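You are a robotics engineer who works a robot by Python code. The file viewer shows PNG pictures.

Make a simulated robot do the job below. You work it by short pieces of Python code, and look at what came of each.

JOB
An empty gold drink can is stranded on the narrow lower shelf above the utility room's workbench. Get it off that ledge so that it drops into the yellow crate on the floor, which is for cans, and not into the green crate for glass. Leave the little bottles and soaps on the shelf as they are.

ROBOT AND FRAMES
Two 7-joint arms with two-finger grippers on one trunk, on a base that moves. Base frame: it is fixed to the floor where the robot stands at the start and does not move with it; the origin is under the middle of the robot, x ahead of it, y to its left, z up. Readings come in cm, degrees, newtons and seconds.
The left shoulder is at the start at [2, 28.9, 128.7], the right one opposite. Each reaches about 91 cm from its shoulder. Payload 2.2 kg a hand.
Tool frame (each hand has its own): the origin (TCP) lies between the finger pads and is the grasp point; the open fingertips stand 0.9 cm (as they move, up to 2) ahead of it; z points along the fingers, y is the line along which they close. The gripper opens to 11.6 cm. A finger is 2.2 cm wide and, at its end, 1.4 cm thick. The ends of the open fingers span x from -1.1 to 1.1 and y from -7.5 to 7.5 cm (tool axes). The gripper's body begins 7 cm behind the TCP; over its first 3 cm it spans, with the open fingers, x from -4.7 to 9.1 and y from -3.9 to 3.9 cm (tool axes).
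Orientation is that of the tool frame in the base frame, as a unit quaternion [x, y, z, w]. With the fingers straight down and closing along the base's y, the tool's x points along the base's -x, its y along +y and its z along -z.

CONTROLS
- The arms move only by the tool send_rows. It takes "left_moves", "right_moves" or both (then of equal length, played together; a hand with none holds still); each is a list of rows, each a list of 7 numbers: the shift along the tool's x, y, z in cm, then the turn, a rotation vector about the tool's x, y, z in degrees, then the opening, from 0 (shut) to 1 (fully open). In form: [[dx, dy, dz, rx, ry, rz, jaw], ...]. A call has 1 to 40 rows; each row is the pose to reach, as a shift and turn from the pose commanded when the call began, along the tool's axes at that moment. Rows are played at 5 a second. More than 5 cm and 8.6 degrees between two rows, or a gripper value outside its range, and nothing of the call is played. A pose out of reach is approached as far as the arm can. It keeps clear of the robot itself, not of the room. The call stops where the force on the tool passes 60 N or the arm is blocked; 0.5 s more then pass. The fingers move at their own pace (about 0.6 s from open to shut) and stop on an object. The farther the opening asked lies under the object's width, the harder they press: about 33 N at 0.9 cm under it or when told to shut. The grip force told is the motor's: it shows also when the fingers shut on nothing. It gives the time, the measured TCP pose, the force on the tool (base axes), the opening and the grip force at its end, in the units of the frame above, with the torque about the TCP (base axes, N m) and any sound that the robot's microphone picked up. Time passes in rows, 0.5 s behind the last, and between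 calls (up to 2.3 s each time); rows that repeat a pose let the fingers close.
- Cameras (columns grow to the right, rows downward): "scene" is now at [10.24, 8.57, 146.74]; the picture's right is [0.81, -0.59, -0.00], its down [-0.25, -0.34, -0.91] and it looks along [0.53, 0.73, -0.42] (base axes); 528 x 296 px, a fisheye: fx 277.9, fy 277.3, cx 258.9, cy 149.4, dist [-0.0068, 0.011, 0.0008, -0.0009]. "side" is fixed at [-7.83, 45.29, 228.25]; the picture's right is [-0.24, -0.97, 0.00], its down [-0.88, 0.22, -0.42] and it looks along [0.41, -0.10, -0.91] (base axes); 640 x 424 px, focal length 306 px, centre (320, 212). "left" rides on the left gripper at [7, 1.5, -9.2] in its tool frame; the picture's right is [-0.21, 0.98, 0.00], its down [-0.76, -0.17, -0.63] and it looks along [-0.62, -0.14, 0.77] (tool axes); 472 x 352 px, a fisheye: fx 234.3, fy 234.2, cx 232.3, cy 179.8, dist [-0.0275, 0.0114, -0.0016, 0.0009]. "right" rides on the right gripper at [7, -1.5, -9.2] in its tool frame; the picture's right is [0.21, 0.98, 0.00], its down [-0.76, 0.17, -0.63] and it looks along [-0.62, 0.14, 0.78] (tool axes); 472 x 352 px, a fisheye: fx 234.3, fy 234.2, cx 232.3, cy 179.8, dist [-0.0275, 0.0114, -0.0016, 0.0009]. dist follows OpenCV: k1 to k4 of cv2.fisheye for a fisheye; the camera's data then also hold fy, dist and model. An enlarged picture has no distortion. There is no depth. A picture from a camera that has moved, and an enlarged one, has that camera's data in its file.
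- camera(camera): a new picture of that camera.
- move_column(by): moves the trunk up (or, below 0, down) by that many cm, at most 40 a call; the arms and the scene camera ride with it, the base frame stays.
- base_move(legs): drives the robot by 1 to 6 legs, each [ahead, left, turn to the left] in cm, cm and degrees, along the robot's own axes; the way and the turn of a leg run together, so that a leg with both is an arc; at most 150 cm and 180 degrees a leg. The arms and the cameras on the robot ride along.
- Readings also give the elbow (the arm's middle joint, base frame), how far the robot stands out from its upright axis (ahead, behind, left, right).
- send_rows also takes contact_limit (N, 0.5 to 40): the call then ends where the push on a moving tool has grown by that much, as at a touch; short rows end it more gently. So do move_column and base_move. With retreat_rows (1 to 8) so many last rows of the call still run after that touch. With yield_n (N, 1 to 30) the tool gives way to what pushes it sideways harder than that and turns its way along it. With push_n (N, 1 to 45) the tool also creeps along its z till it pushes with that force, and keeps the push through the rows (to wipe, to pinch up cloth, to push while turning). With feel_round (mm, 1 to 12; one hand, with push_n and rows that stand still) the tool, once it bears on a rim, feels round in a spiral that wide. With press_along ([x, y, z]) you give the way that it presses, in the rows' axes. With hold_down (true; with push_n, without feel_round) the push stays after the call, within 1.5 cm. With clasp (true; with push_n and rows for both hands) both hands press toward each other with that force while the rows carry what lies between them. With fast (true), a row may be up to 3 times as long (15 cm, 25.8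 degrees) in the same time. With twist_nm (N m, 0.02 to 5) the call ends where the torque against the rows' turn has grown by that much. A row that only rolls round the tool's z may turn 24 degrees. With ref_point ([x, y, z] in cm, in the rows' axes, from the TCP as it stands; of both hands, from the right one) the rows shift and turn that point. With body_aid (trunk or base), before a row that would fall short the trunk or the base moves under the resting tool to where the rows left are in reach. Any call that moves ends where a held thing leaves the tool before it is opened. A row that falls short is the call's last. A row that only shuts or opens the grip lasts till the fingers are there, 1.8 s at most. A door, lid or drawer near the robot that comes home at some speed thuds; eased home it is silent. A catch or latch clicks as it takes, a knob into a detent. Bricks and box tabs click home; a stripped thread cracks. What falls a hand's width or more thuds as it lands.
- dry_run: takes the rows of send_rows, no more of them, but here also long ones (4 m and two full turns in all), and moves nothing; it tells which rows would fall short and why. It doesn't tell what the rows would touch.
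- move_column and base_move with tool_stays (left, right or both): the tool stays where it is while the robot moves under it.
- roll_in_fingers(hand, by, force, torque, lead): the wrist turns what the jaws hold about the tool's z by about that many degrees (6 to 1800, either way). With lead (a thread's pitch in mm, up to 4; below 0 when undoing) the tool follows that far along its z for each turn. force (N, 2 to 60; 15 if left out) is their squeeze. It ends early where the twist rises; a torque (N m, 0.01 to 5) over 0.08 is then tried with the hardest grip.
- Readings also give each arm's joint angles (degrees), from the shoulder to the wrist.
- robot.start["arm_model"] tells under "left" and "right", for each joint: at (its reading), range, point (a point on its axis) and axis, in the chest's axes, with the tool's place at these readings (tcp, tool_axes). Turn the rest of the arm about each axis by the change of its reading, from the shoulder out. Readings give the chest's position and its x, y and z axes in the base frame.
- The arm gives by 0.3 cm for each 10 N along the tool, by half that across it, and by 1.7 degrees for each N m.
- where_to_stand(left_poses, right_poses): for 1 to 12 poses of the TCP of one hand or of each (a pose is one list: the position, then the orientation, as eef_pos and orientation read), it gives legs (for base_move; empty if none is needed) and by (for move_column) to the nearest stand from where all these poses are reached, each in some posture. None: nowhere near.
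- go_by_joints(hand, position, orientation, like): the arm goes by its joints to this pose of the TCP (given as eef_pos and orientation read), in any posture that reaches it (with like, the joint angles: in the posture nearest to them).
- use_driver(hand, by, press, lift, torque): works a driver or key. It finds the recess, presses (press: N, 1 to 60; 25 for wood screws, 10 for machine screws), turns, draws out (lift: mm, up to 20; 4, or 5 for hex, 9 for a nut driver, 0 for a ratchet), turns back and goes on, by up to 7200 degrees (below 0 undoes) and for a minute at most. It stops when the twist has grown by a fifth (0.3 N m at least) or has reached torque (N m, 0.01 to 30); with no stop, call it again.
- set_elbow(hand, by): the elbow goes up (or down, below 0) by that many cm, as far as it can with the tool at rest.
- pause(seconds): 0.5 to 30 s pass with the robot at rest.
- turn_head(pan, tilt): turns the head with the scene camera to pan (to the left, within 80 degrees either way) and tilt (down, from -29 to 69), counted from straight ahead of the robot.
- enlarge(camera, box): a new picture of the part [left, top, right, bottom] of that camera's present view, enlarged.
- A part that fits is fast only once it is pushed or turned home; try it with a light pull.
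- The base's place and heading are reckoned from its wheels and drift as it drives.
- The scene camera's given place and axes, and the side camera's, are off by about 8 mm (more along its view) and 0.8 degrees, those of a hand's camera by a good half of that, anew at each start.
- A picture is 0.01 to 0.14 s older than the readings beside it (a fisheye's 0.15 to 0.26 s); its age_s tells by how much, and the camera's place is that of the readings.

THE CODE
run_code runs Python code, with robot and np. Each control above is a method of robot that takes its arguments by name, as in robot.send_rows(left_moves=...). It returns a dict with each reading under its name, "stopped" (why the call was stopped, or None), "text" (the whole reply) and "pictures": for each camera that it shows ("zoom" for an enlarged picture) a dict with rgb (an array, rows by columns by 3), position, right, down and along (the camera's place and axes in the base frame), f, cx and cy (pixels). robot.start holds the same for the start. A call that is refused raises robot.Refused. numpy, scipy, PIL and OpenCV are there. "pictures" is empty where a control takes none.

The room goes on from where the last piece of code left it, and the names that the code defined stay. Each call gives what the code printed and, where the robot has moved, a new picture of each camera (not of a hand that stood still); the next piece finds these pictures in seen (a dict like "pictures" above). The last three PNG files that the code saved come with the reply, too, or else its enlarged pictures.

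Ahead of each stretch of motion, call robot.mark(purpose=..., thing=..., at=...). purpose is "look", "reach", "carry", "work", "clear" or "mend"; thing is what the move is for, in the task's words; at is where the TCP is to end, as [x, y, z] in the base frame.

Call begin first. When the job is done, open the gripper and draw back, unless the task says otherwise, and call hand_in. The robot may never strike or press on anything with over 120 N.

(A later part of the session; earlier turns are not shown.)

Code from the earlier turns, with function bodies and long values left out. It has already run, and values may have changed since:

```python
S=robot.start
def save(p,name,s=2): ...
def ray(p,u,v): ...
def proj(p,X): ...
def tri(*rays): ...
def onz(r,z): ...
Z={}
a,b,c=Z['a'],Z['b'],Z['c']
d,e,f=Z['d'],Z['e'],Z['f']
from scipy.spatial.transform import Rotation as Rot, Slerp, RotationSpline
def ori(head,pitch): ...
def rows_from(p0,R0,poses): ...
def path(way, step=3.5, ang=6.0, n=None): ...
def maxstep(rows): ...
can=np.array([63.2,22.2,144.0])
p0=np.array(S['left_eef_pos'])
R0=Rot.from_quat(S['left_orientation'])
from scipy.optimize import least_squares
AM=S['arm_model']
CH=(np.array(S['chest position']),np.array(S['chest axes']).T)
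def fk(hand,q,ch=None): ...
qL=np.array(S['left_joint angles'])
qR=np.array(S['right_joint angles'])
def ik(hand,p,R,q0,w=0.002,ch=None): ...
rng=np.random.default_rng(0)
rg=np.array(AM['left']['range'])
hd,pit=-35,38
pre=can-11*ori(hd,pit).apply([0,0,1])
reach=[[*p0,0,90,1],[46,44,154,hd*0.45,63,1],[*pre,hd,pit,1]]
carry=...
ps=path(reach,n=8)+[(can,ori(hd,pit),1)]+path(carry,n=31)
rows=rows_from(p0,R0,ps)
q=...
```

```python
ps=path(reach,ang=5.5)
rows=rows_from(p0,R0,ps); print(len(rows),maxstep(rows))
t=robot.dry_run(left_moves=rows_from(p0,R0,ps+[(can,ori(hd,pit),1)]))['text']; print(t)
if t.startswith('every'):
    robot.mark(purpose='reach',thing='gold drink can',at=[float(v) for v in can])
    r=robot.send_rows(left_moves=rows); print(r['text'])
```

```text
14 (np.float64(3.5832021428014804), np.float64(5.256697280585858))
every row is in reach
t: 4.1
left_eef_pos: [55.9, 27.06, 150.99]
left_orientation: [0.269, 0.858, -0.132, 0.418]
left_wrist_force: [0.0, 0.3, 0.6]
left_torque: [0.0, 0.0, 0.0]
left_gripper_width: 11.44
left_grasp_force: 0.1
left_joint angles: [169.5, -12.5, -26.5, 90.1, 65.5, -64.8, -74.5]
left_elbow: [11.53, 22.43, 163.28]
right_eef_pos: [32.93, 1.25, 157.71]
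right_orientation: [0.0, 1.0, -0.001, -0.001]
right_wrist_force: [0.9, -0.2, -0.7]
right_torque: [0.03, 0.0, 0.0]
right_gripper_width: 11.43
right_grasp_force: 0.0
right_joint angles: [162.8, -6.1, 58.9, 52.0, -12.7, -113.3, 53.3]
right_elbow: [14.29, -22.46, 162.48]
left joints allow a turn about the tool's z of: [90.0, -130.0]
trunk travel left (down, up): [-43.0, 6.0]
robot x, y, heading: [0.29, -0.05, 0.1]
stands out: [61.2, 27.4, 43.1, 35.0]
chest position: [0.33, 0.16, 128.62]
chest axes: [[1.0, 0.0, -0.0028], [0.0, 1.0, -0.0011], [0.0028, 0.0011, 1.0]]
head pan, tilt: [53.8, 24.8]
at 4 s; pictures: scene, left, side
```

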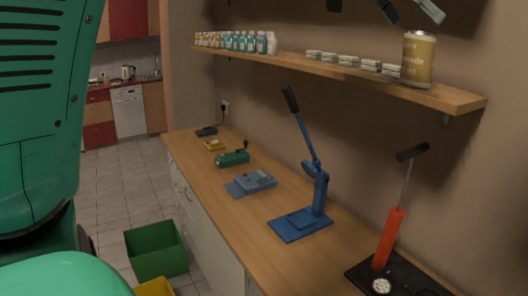

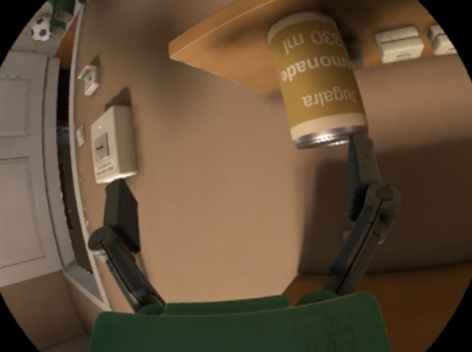

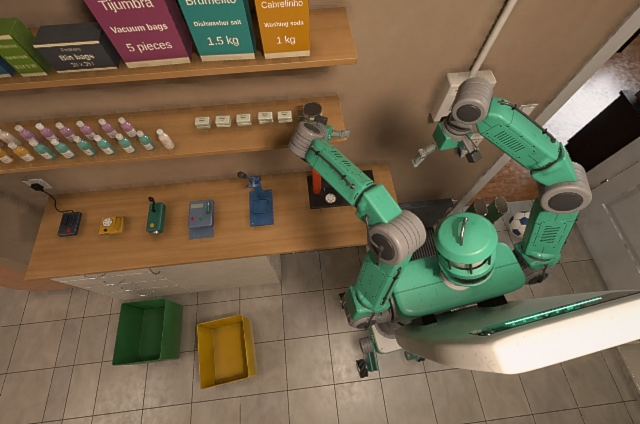

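```python
last=r; cmd=(ps[-1][0],ps[-1][1])
for n,c_,b_ in [('j','scene',[370,10,500,125]),('k','left',[230,0,440,170]),('l','side',[265,85,355,145])]:
    rr=robot.enlarge(camera=c_,box=b_); Z[n]=rr['pictures']['zoom']; print(n,{a:(b if a!='rgb' else b.shape) for a,b in Z[n].items()})
```

```text
j {'position': array([ 10.24,   8.37, 146.78]), 'right': array([ 0.81, -0.59, -0.  ]), 'down': array([-0.25, -0.34, -0.91]), 'along': array([ 0.53,  0.73, -0.42]), 'f': 574.3, 'cx': -243.8, 'cy': 514.1, 'age_s': 0.195, 'rgb': (528, 528, 3)}
k {'position': array([ 47.35,  35.11, 151.09]), 'right': array([0.67, 0.72, 0.17]), 'down': array([-0.12, -0.12,  0.99]), 'along': array([ 0.73, -0.68,  0.01]), 'f': 218.9, 'cx': 2.5, 'cy': 469.1, 'age_s': 0.209, 'rgb': (472, 472, 3)}
l {'position': array([ -7.83,  45.29, 228.25]), 'right': array([-0.24, -0.97,  0.  ]), 'down': array([-0.88,  0.22, -0.42]), 'along': array([ 0.41, -0.1 , -0.91]), 'f': 2160.6, 'cx': 390.7, 'cy': 897.5, 'age_s': 0.072, 'rgb': (424, 640, 3)}
at 4 s; pictures: 036_zoom.png, 037_zoom.png, 038_zoom.png
```

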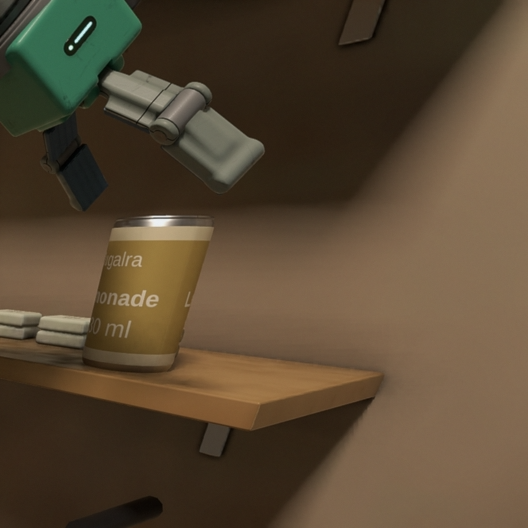

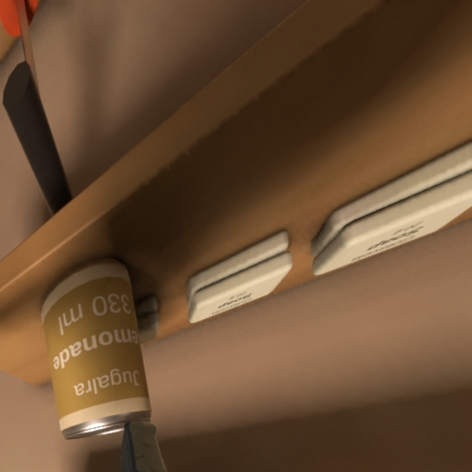

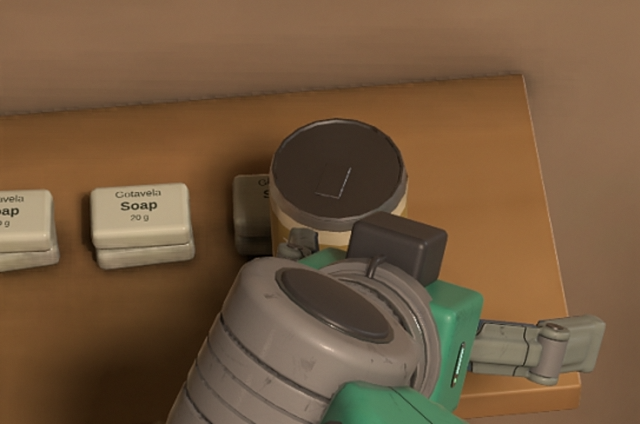

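```python
rr=robot.enlarge(camera='right',box=[245,205,365,325]); Z['m']=rr['pictures']['zoom']; save(Z['m'],'m.png',1)
L=robot.camera(camera='left')['pictures']['left']; save(L,'left.png',3)
```

```text
at 4 s; pictures: m.png, left.png
```

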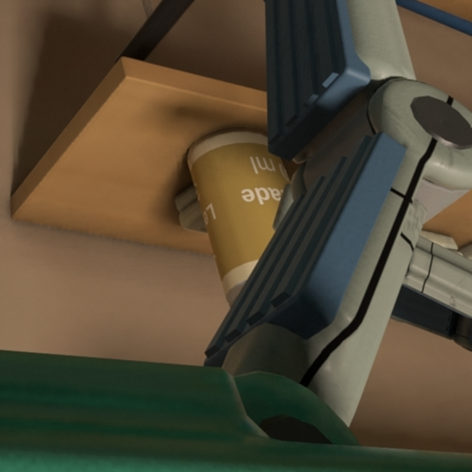

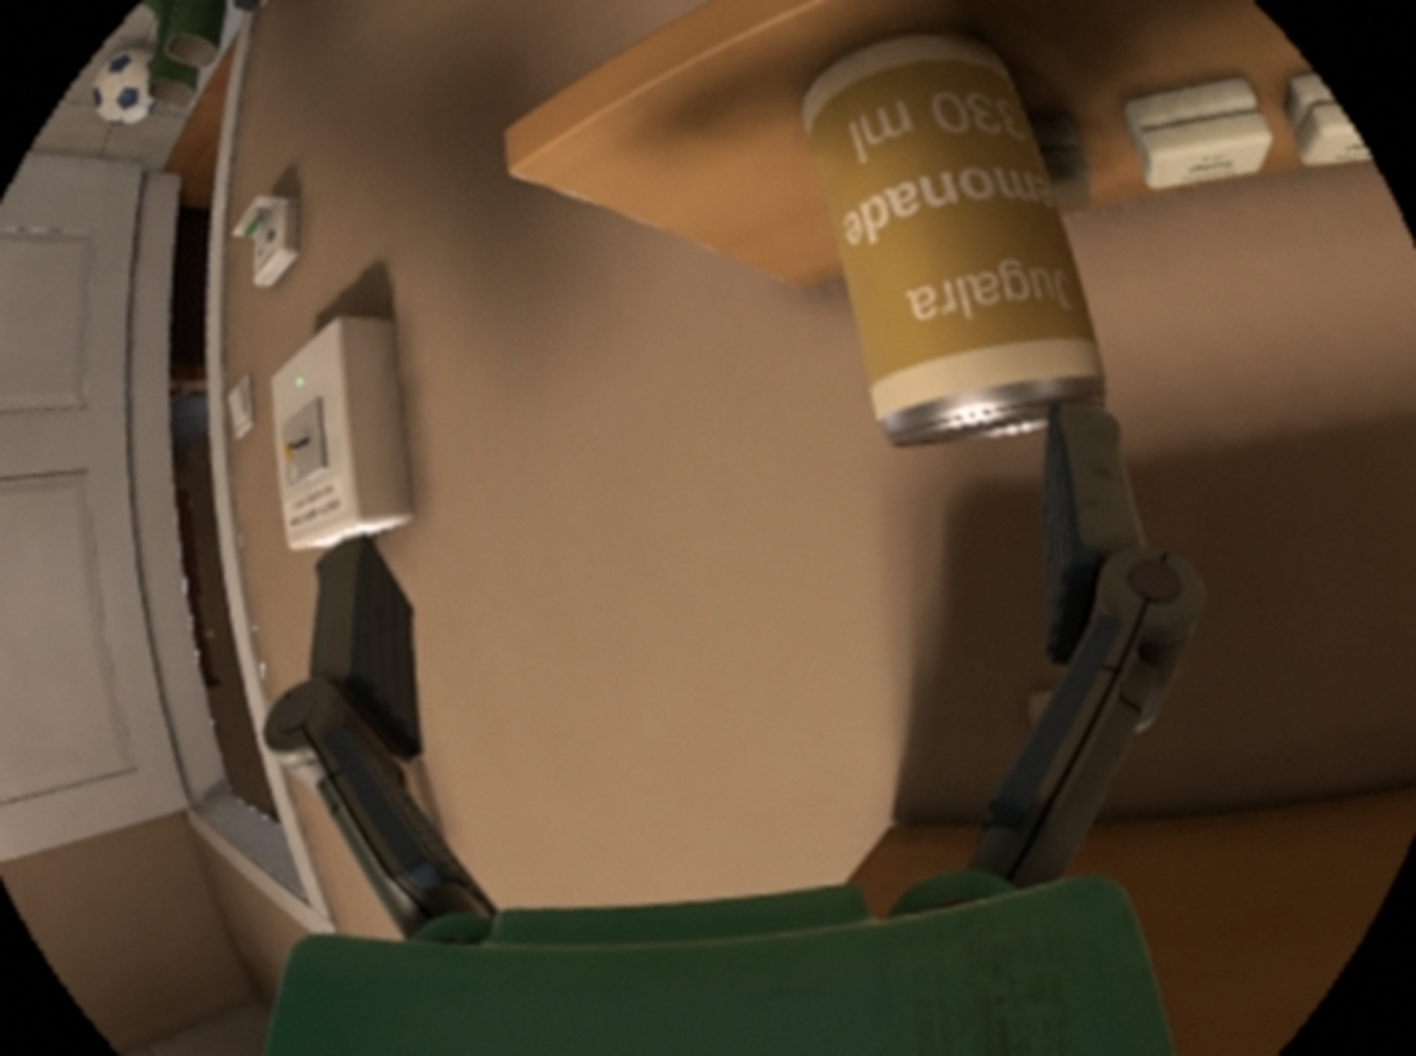

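```python
j_,k_,l_,m_=Z['j'],Z['k'],Z['l'],Z['m']
print('corner',tri(ray(j_,258,403),ray(l_,581,385),ray(m_,127,77),ray(L,511/3-.33,175/3-.33)), onz(ray(L,511/3-.33,175/3-.33),137.3))
print('top',tri(ray(j_,165,219),ray(l_,338,170)),onz(ray(l_,338,170),149.0),'old',onz(ray(c,337,157),149.0))
print('soap corner now/old',onz(ray(l_,233,177),139.8),onz(ray(c,57,141),139.8))
# silhouette rays (camera, u, v)
sil=[(L,806/3-.33,115/3-.33),(L,877/3-.33,418/3-.33),(L,1012/3-.33,78/3-.33),(L,1099/3-.33,365/3-.33),
     (k_,42,320),(k_,59,420),(k_,131,282),(k_,149,402),(j_,84,350),(j_,113,230),(j_,177,354),(j_,213,230),(m_,188,162),(m_,223,283)]
def res(x,S_=sil):
    o=[]
    for p,u,v in S_:
        O,D=ray(p,u,v); D2=D[:2]/np.linalg.norm(D[:2]); w=x[:2]-O[:2]
        o.append(abs(D2[0]*w[1]-D2[1]*w[0])-(x[2] if len(x)>2 else 3.3))
    return o
s=least_squares(res,[66,29,3.3]);print(s.x,s.fun)
s=least_squares(lambda x:res(x,sil[:8]),[66,29]);print('left only',s.x,s.fun)
```

```text
corner (array([ 59.36,  18.66, 137.92]), [0.71, 0.22, 0.32, 0.64]) [ 60.6   16.81 137.3 ]
top (array([ 65.94,  30.04, 148.84]), [0.23, 0.23]) [ 65.97  29.86 149.  ] old [ 62.62  22.04 149.  ]
soap corner now/old [ 75.39  33.63 139.8 ] [ 75.42  33.59 139.8 ]
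[65.4  29.67  3.29] [-0.12 -0.06 -0.17 -0.31 -0.05 -0.08 -0.17 -0.25  0.48  0.4  -0.34 -0.42
  0.55  0.53]
left only [66.27 29.33] [-0.04  0.02  0.06 -0.1   0.02 -0.01  0.06 -0.02]
at 4 s; pictures: none, as the robot has not moved
```

```python
can=np.array([66.0,29.5,144.4]); hd2=-27
zz=ori(hd2,pit).apply([0,0,1])
way=[[*cmd[0],hd,pit,1],[*(can-10*zz+[0,-0.6,0]),-29,pit,1],[*(can-5*zz),hd2,pit,1],[*can,hd2,pit,1]]
ps=path(way,step=2.2)
for p,R,j in ps:
    pts=np.array([[x,y,z] for x in(-1.1,1.1) for y in(-7.5,-5.7,5.7,7.5) for z in (0.9,-2,-4)])
    W=p+R.apply(pts); print(p,'finger gap to can',round(np.linalg.norm(W[:,:2]-can[:2],axis=1).min()-3.3,1),'low',round(W[:,2].min(),1))
rows=rows_from(*cmd,ps)
t=robot.dry_run(left_moves=rows)['text']; print(t)
if t.startswith('every'):
    robot.mark(purpose='reach',thing='gold drink can',at=[float(v) for v in can])
    r=robot.send_rows(left_moves=rows); print(r['text']); cmd=(ps[-1][0],ps[-1][1])
```

```text
[ 56.33  28.14 150.77] finger gap to can 2.6 low 149.3
[ 56.87  29.86 150.75] finger gap to can 3.3 low 149.3
[ 57.83  31.73 150.68] finger gap to can 4.3 low 149.3
[ 58.92  32.48 150.56] finger gap to can 4.6 low 149.1
[ 60.26  32.2  149.74] finger gap to can 4.0 low 148.3
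[ 61.79  31.59 148.16] finger gap to can 3.2 low 146.7
[ 63.23  30.97 146.83] finger gap to can 2.6 low 145.4
[ 64.62  30.28 145.61] finger gap to can 2.3 low 144.2
[ 65.54  29.77 144.8 ] finger gap to can 2.4 low 143.4
[ 66.   29.5 144.4] finger gap to can 2.4 low 143.0
every row is in reach
t: 6.6
left_eef_pos: [65.79, 29.32, 144.56]
left_orientation: [0.21, 0.873, -0.104, 0.427]
left_wrist_force: [0.4, -0.3, 0.3]
left_torque: [0.01, 0.0, 0.0]
left_gripper_width: 11.44
left_grasp_force: 0.0
left_joint angles: [155.3, -10.7, -26.8, 81.6, 69.9, -54.3, -72.6]
left_elbow: [19.7, 23.6, 160.31]
right_eef_pos: [32.93, 1.28, 157.72]
right_orientation: [0.0, 1.0, -0.001, -0.001]
right_wrist_force: [-0.2, -0.4, 0.2]
right_torque: [0.01, 0.0, -0.01]
right_gripper_width: 11.43
right_grasp_force: 0.1
right_joint angles: [162.9, -6.1, 58.9, 52.0, -12.6, -113.4, 53.3]
right_elbow: [14.29, -22.46, 162.48]
left joints allow a turn about the tool's z of: [180.0, -220.0]
trunk travel left (down, up): [-43.0, 6.0]
robot x, y, heading: [0.29, -0.05, 0.1]
stands out: [70.3, 27.4, 43.2, 35.0]
chest position: [0.42, 0.21, 128.5]
chest axes: [[1.0, 0.0, -0.0033], [0.0, 1.0, -0.0013], [0.0033, 0.0013, 1.0]]
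head pan, tilt: [53.8, 24.8]
at 7 s; pictures: scene, left, side
```

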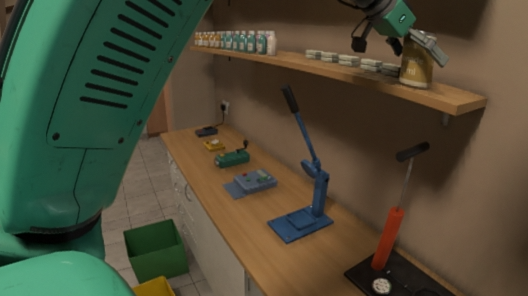

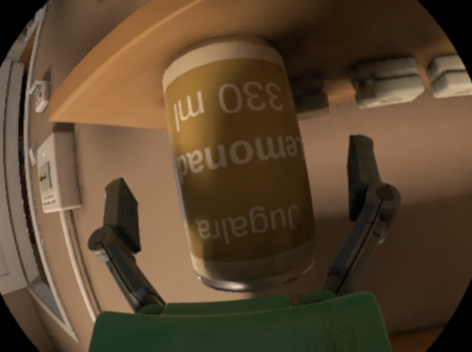

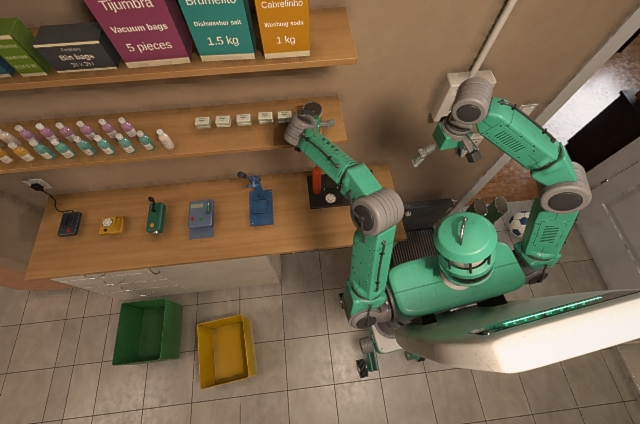

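```python
L2=seen['left']
s=least_squares(lambda x:res(x,[(L2,164,85),(L2,191,255),(L2,287,72),(L2,315,235)]),[66,29.5]);print(s.x,s.fun)
off=cmd[1].inv().apply(np.r_[s.x-np.array(r['left_eef_pos'][:2]),0]);print('offset in tool',off)
if abs(off[1])<0.6 and np.linalg.norm(off)<1.3:
    JAW=6.15/11.6
    robot.mark(purpose='reach',thing='gold drink can',at=[float(v) for v in can])
    r=robot.send_rows(left_moves=[[0,0,0,0,0,0,JAW]]); print(r['text'])
```

```text
[66.21 29.71] [-0.    0.    0.04 -0.04]
offset in tool [-0.12  0.53  0.15]
t: 7.5
left_eef_pos: [65.83, 29.33, 144.52]
left_orientation: [0.21, 0.874, -0.105, 0.426]
left_wrist_force: [-1.5, 0.8, -0.5]
left_mean force: [0.08, 0.11, -0.15]
left_torque: [-0.02, 0.0, 0.03]
left_gripper_width: 6.18
left_grasp_force: 6.0
left_joint angles: [155.2, -10.5, -26.8, 81.4, 69.8, -54.4, -72.4]
left_elbow: [19.53, 23.69, 160.24]
right_eef_pos: [32.95, 1.28, 157.7]
right_orientation: [0.0, 1.0, -0.001, -0.001]
right_wrist_force: [-0.7, -0.6, -1.1]
right_mean force: [0.17, -0.17, 0.14]
right_torque: [0.02, 0.01, -0.03]
right_gripper_width: 11.43
right_grasp_force: 0.2
right_joint angles: [162.9, -6.1, 58.9, 52.0, -12.6, -113.4, 53.3]
right_elbow: [14.29, -22.46, 162.48]
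left joints allow a turn about the tool's z of: [180.0, -220.0]
trunk travel left (down, up): [-43.0, 6.0]
robot x, y, heading: [0.29, -0.05, 0.1]
stands out: [69.8, 27.4, 43.2, 35.0]
chest position: [0.42, 0.21, 128.5]
chest axes: [[1.0, 0.0, -0.0034], [0.0, 1.0, -0.0014], [0.0034, 0.0014, 1.0]]
head pan, tilt: [53.8, 24.8]
at 8 s; pictures: scene, left, side
```

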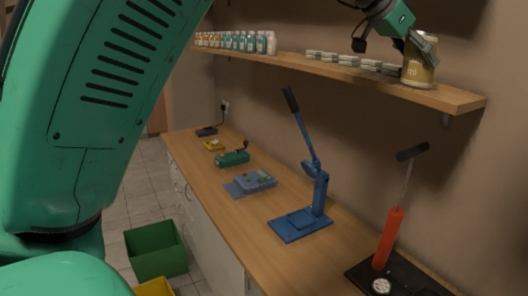

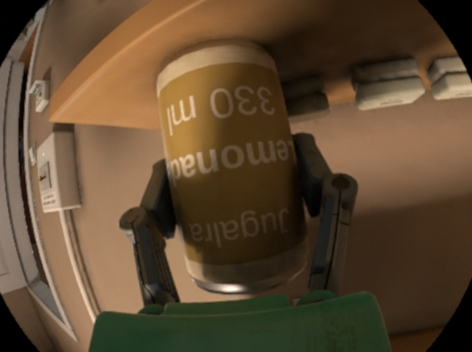

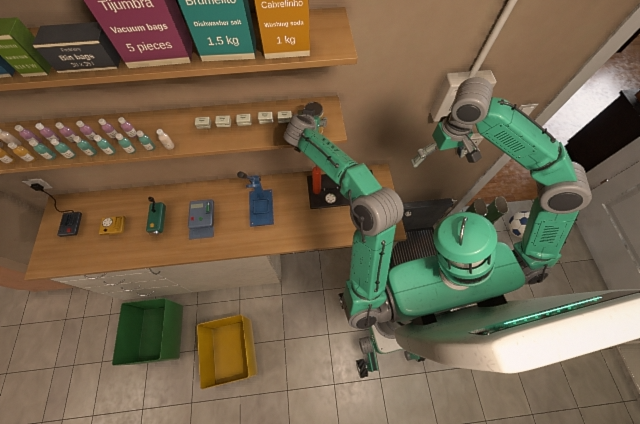

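```python
carry=[[*cmd[0],hd2,pit,JAW],[64.6,30.1,147.0,hd2,pit,JAW],[54,35.5,148,-25,41,JAW],[43,49,141,-8,54,JAW],[30,64,118,18,66,JAW],[16,71,92,38,72,JAW],[7.6,71.3,68,48,72,JAW]]
ps=path(carry,step=4.1,ang=6)
rows=rows_from(*cmd,ps); print(len(rows),maxstep(rows)); print([p for p,_,_ in ps[:7]])
t=robot.dry_run(left_moves=rows)['text']; print(t)
if t.startswith('every') and maxstep(rows)[0]<5:
    robot.mark(purpose='carry',thing='gold drink can',at=[7.6,101.3,28.0])
    r=robot.send_rows(left_moves=rows); print(r['text']); cmd=(ps[-1][0],ps[-1][1])
```

```text
32 (np.float64(4.460109413791181), np.float64(5.481857543940128))
[array([ 65.45,  29.73, 145.84]), array([ 63.97,  30.38, 147.17]), array([ 60.5 ,  31.91, 147.69]), array([ 56.52,  33.89, 147.95]), array([ 53.27,  36.09, 147.96]), array([ 50.62,  38.77, 147.24]), array([ 48.2 ,  41.85, 145.8 ])]
every row is in reach
t: 15.0
left_eef_pos: [7.25, 71.36, 68.16]
left_orientation: [-0.399, 0.903, 0.065, 0.143]
left_wrist_force: [0.0, 0.5, 0.5]
left_torque: [0.05, -0.01, -0.05]
left_gripper_width: 6.18
left_grasp_force: 5.7
left_joint angles: [66.3, 65.9, 0.5, 87.3, 134.4, -35.9, -149.1]
left_elbow: [14.43, 62.19, 119.71]
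right_eef_pos: [32.98, 1.25, 157.74]
right_orientation: [0.0, 1.0, -0.001, -0.001]
right_wrist_force: [-0.3, 0.2, 0.6]
right_torque: [0.0, -0.04, 0.01]
right_gripper_width: 11.43
right_grasp_force: 0.1
right_joint angles: [162.9, -5.4, 58.7, 52.6, -12.8, -113.1, 53.0]
right_elbow: [14.2, -22.83, 162.61]
left joints allow a turn about the tool's z of: [90.0, -360.0]
trunk travel left (down, up): [-43.0, 6.0]
robot x, y, heading: [0.29, -0.05, 0.1]
stands out: [38.3, 27.7, 75.5, 34.6]
chest position: [0.19, 0.46, 128.57]
chest axes: [[1.0, 0.0, -0.0019], [0.0, 1.0, -0.0043], [0.0019, 0.0043, 1.0]]
head pan, tilt: [53.8, 24.8]
at 15 s; pictures: scene, left, side
```

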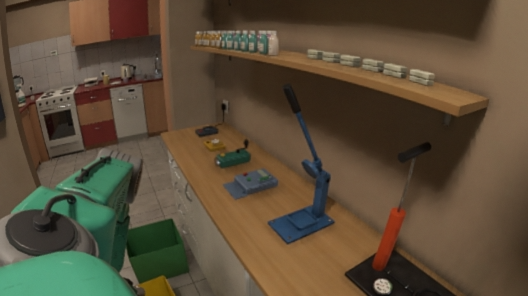

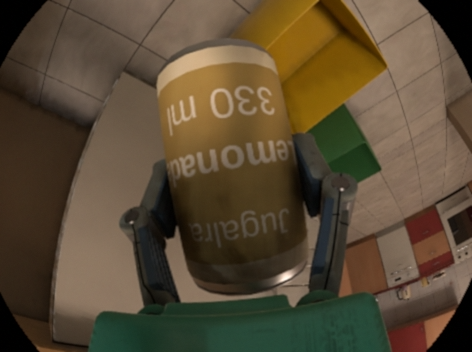

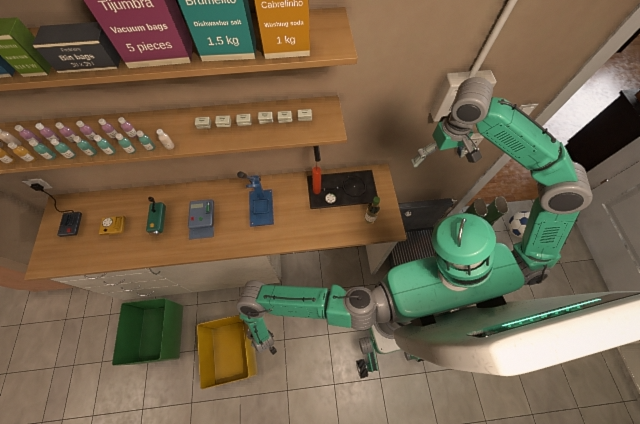

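```python
L3=seen['left']
X=tri(ray(L3,387,67),ray(d,378,386)); print(X,onz(ray(L3,387,67),27.5))
if np.linalg.norm(onz(ray(L3,387,67),27.5)[:2]-[-10,115])<3:
    robot.mark(purpose='carry',thing='gold drink can',at=[7.6,101.3,28.0])
    r=robot.base_move(legs=[[0,30,0]]); print(r['text'])
```

```text
(array([ -8.71, 115.99,  26.01]), [0.71, 0.71]) [ -7.79 114.66  27.5 ]
t: 17.7
left_eef_pos: [7.29, 101.85, 68.04]
left_orientation: [-0.4, 0.903, 0.064, 0.143]
left_wrist_force: [-0.4, 0.1, -0.3]
left_torque: [-0.01, 0.0, 0.03]
left_gripper_width: 6.18
left_grasp_force: 5.8
left_joint angles: [66.1, 65.9, 0.6, 87.2, 134.3, -35.9, -149.0]
left_elbow: [14.23, 92.49, 119.78]
right_eef_pos: [32.84, 31.85, 157.71]
right_orientation: [-0.001, 1.0, -0.002, -0.002]
right_wrist_force: [-1.0, 0.6, -0.2]
right_torque: [-0.01, 0.01, -0.02]
right_gripper_width: 11.43
right_grasp_force: 0.0
right_joint angles: [162.8, -5.7, 58.7, 52.4, -12.8, -113.2, 53.0]
right_elbow: [14.46, 7.58, 162.53]
trunk travel left (down, up): [-43.0, 6.0]
robot x, y, heading: [-0.0, 30.43, 0.1]
stands out: [38.3, 28.2, 75.6, 34.5]
chest position: [0.22, 30.84, 128.64]
chest axes: [[1.0, 0.002, -0.0019], [-0.002, 1.0, -0.0052], [0.0018, 0.0052, 1.0]]
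head pan, tilt: [53.8, 24.8]
at 18 s; pictures: scene, right, left, side
```

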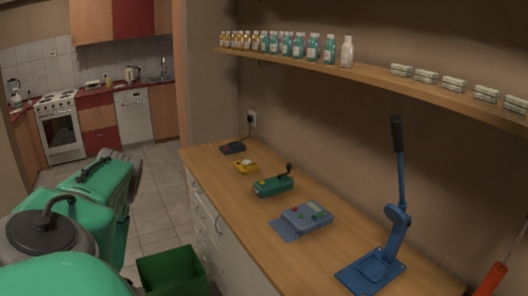

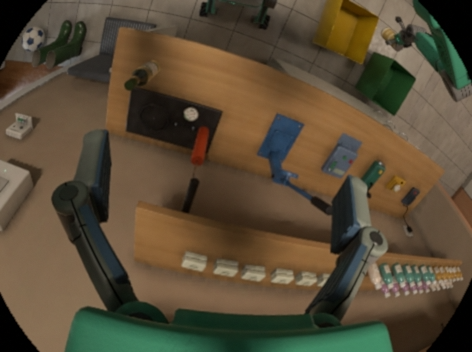

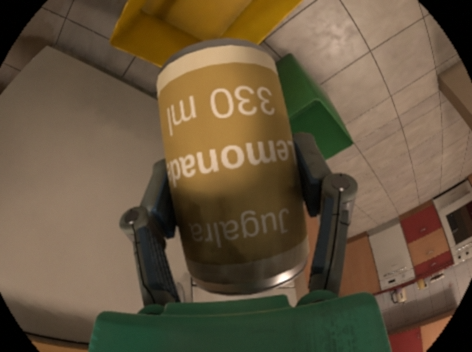

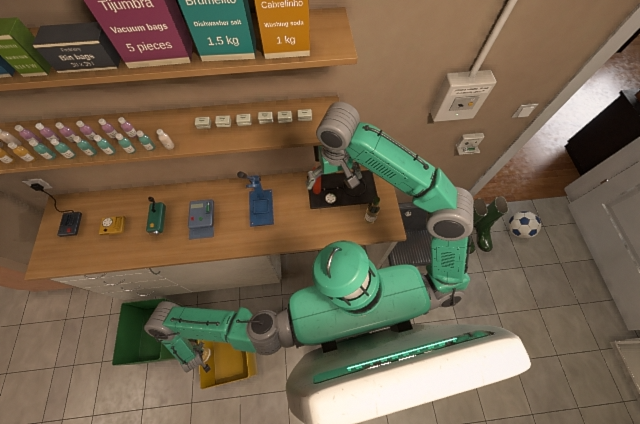

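```python
L4=seen['left'];R4=seen['right']
cn=onz(ray(L4,110,41),26.5);print(cn,tri(ray(L4,110,41),ray(d,521,123)))
if np.linalg.norm(cn[:2]-[24.8,87.5])<3.5:
    robot.mark(purpose='carry',thing='gold drink can',at=[7.3,101.8,28.0])
    r=robot.move_column(by=-40); print(r['text'])
```

```text
[26.65 86.4  26.5 ] (array([25.11, 87.02, 29.44]), [0.1, 0.1])
t: 22.9
left_eef_pos: [7.14, 101.81, 28.24]
left_orientation: [-0.4, 0.903, 0.065, 0.143]
left_wrist_force: [0.5, -0.5, -0.3]
left_torque: [0.01, 0.0, -0.02]
left_gripper_width: 6.18
left_grasp_force: 5.3
left_joint angles: [66.3, 66.0, 0.4, 87.1, 134.1, -35.9, -148.8]
left_elbow: [14.43, 92.64, 79.85]
right_eef_pos: [32.77, 31.6, 117.76]
right_orientation: [-0.001, 1.0, -0.002, -0.002]
right_wrist_force: [0.4, 0.0, -0.2]
right_torque: [0.02, -0.02, 0.05]
right_gripper_width: 11.43
right_grasp_force: 0.0
right_joint angles: [162.8, -5.9, 58.6, 52.0, -12.6, -113.3, 53.0]
right_elbow: [14.54, 7.68, 122.42]
trunk travel left (down, up): [-3.0, 46.0]
robot x, y, heading: [-0.0, 30.43, 0.1]
stands out: [38.3, 28.2, 75.5, 34.8]
chest position: [0.17, 30.69, 88.68]
chest axes: [[1.0, 0.002, -0.0019], [-0.002, 1.0, -0.0043], [0.0019, 0.0043, 1.0]]
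head pan, tilt: [53.8, 24.8]
at 23 s; pictures: scene, right, left, side
```

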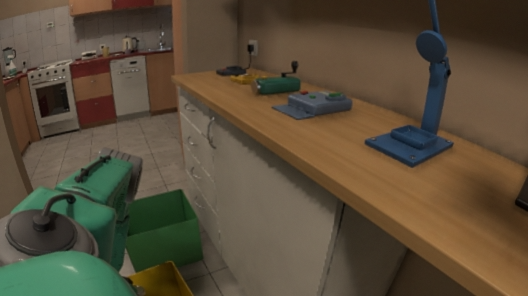

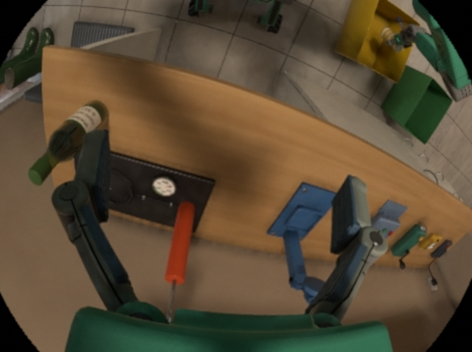

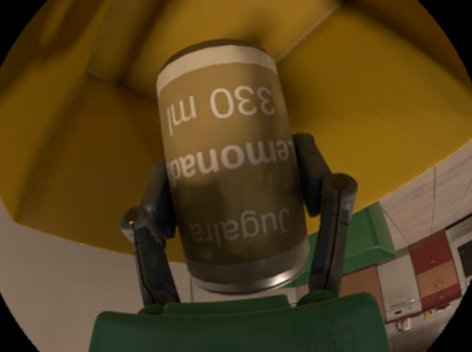

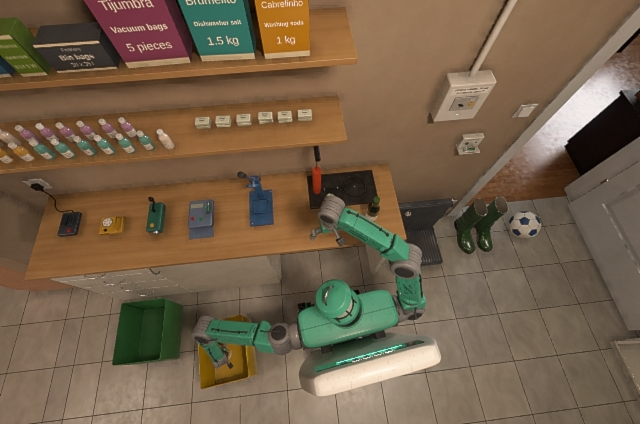

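```python
pc=np.array(r['left_eef_pos']);Rc=ori(48,72)
up=pc+[0,-3,24]
ps=[(pc,Rc,1.0)]+path([[*pc,48,72,1],[*up,48,72,1]],step=4.2)
rows=rows_from(pc,Rc,ps);print(len(rows),maxstep(rows))
t=robot.dry_run(left_moves=rows)['text']; print(t)
if t.startswith('every'):
    robot.mark(purpose='clear',thing='gold drink can',at=[float(v) for v in up])
    r=robot.send_rows(left_moves=rows); print(r['text'])
    for n,c_,b_ in [('n','side',[180,300,280,400]),('o','left',[90,0,330,130]),('p','side',[0,85,360,185])]:
        rr=robot.enlarge(camera=c_,box=b_); Z[n]=rr['pictures']['zoom']
```

```text
9 (np.float64(4.031128874149275), np.float64(0.0))
every row is in reach
t: 26.0
left_eef_pos: [7.02, 98.65, 52.06]
left_orientation: [-0.401, 0.903, 0.064, 0.14]
left_wrist_force: [-0.7, 0.2, 1.7]
left_torque: [-0.02, 0.01, 0.01]
left_gripper_width: 11.41
left_grasp_force: 0.1
left_joint angles: [114.8, 44.8, -62.1, 124.5, 121.2, -54.0, -135.0]
left_elbow: [24.46, 86.93, 97.52]
right_eef_pos: [32.97, 31.7, 117.66]
right_orientation: [-0.001, 1.0, -0.002, -0.002]
right_wrist_force: [-1.1, 0.2, 0.0]
right_torque: [0.0, 0.01, 0.01]
right_gripper_width: 11.43
right_grasp_force: 0.1
right_joint angles: [162.8, -5.9, 58.7, 52.2, -12.6, -113.2, 53.1]
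right_elbow: [14.54, 7.68, 122.42]
left joints allow a turn about the tool's z of: [100.0, -340.0]
trunk travel left (down, up): [-3.0, 46.0]
robot x, y, heading: [-0.0, 30.43, 0.1]
stands out: [38.3, 28.2, 74.4, 34.8]
chest position: [0.2, 30.66, 88.69]
chest axes: [[1.0, 0.002, -0.0022], [-0.002, 1.0, -0.0039], [0.0022, 0.0039, 1.0]]
head pan, tilt: [53.8, 24.8]
heard: thud
at 26 s; pictures: scene, left, side, 055_zoom.png, 056_zoom.png, 057_zoom.png
```

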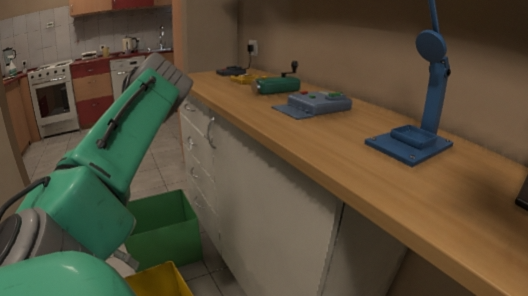

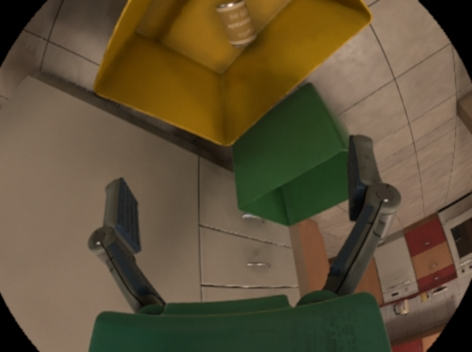

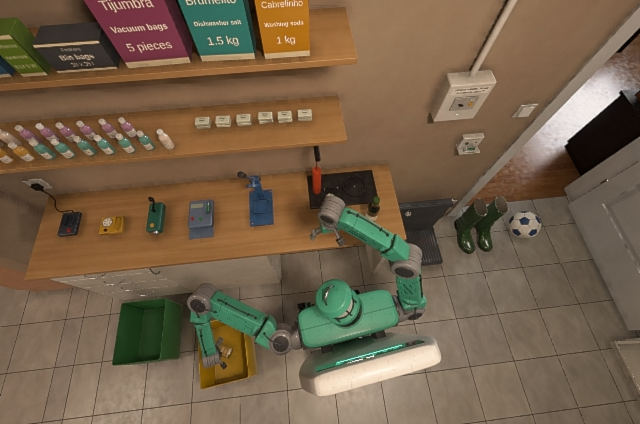

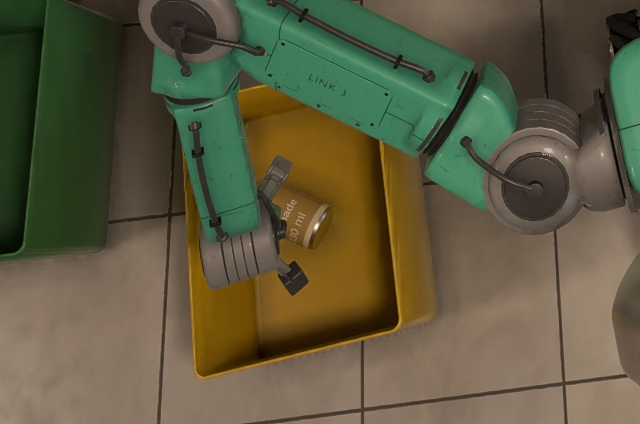

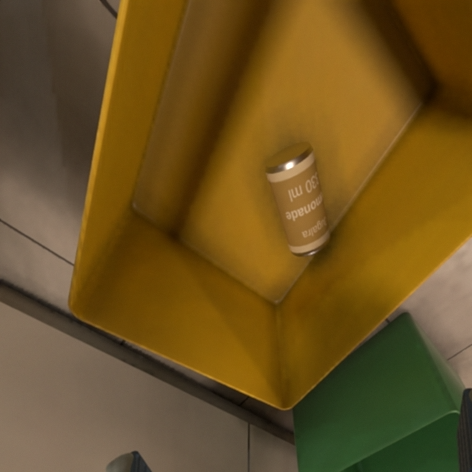

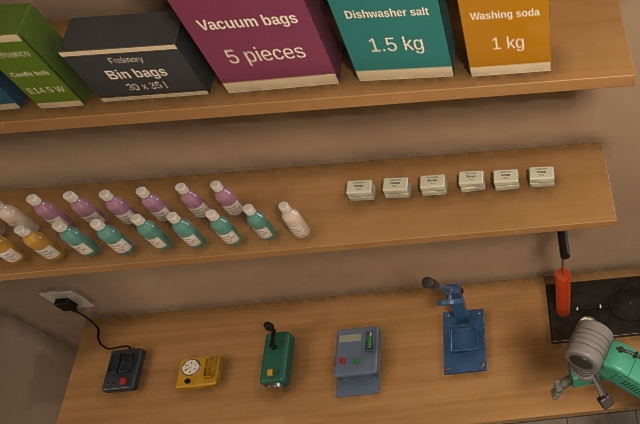

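Request:
hand_in()

```text
Handed in.
```

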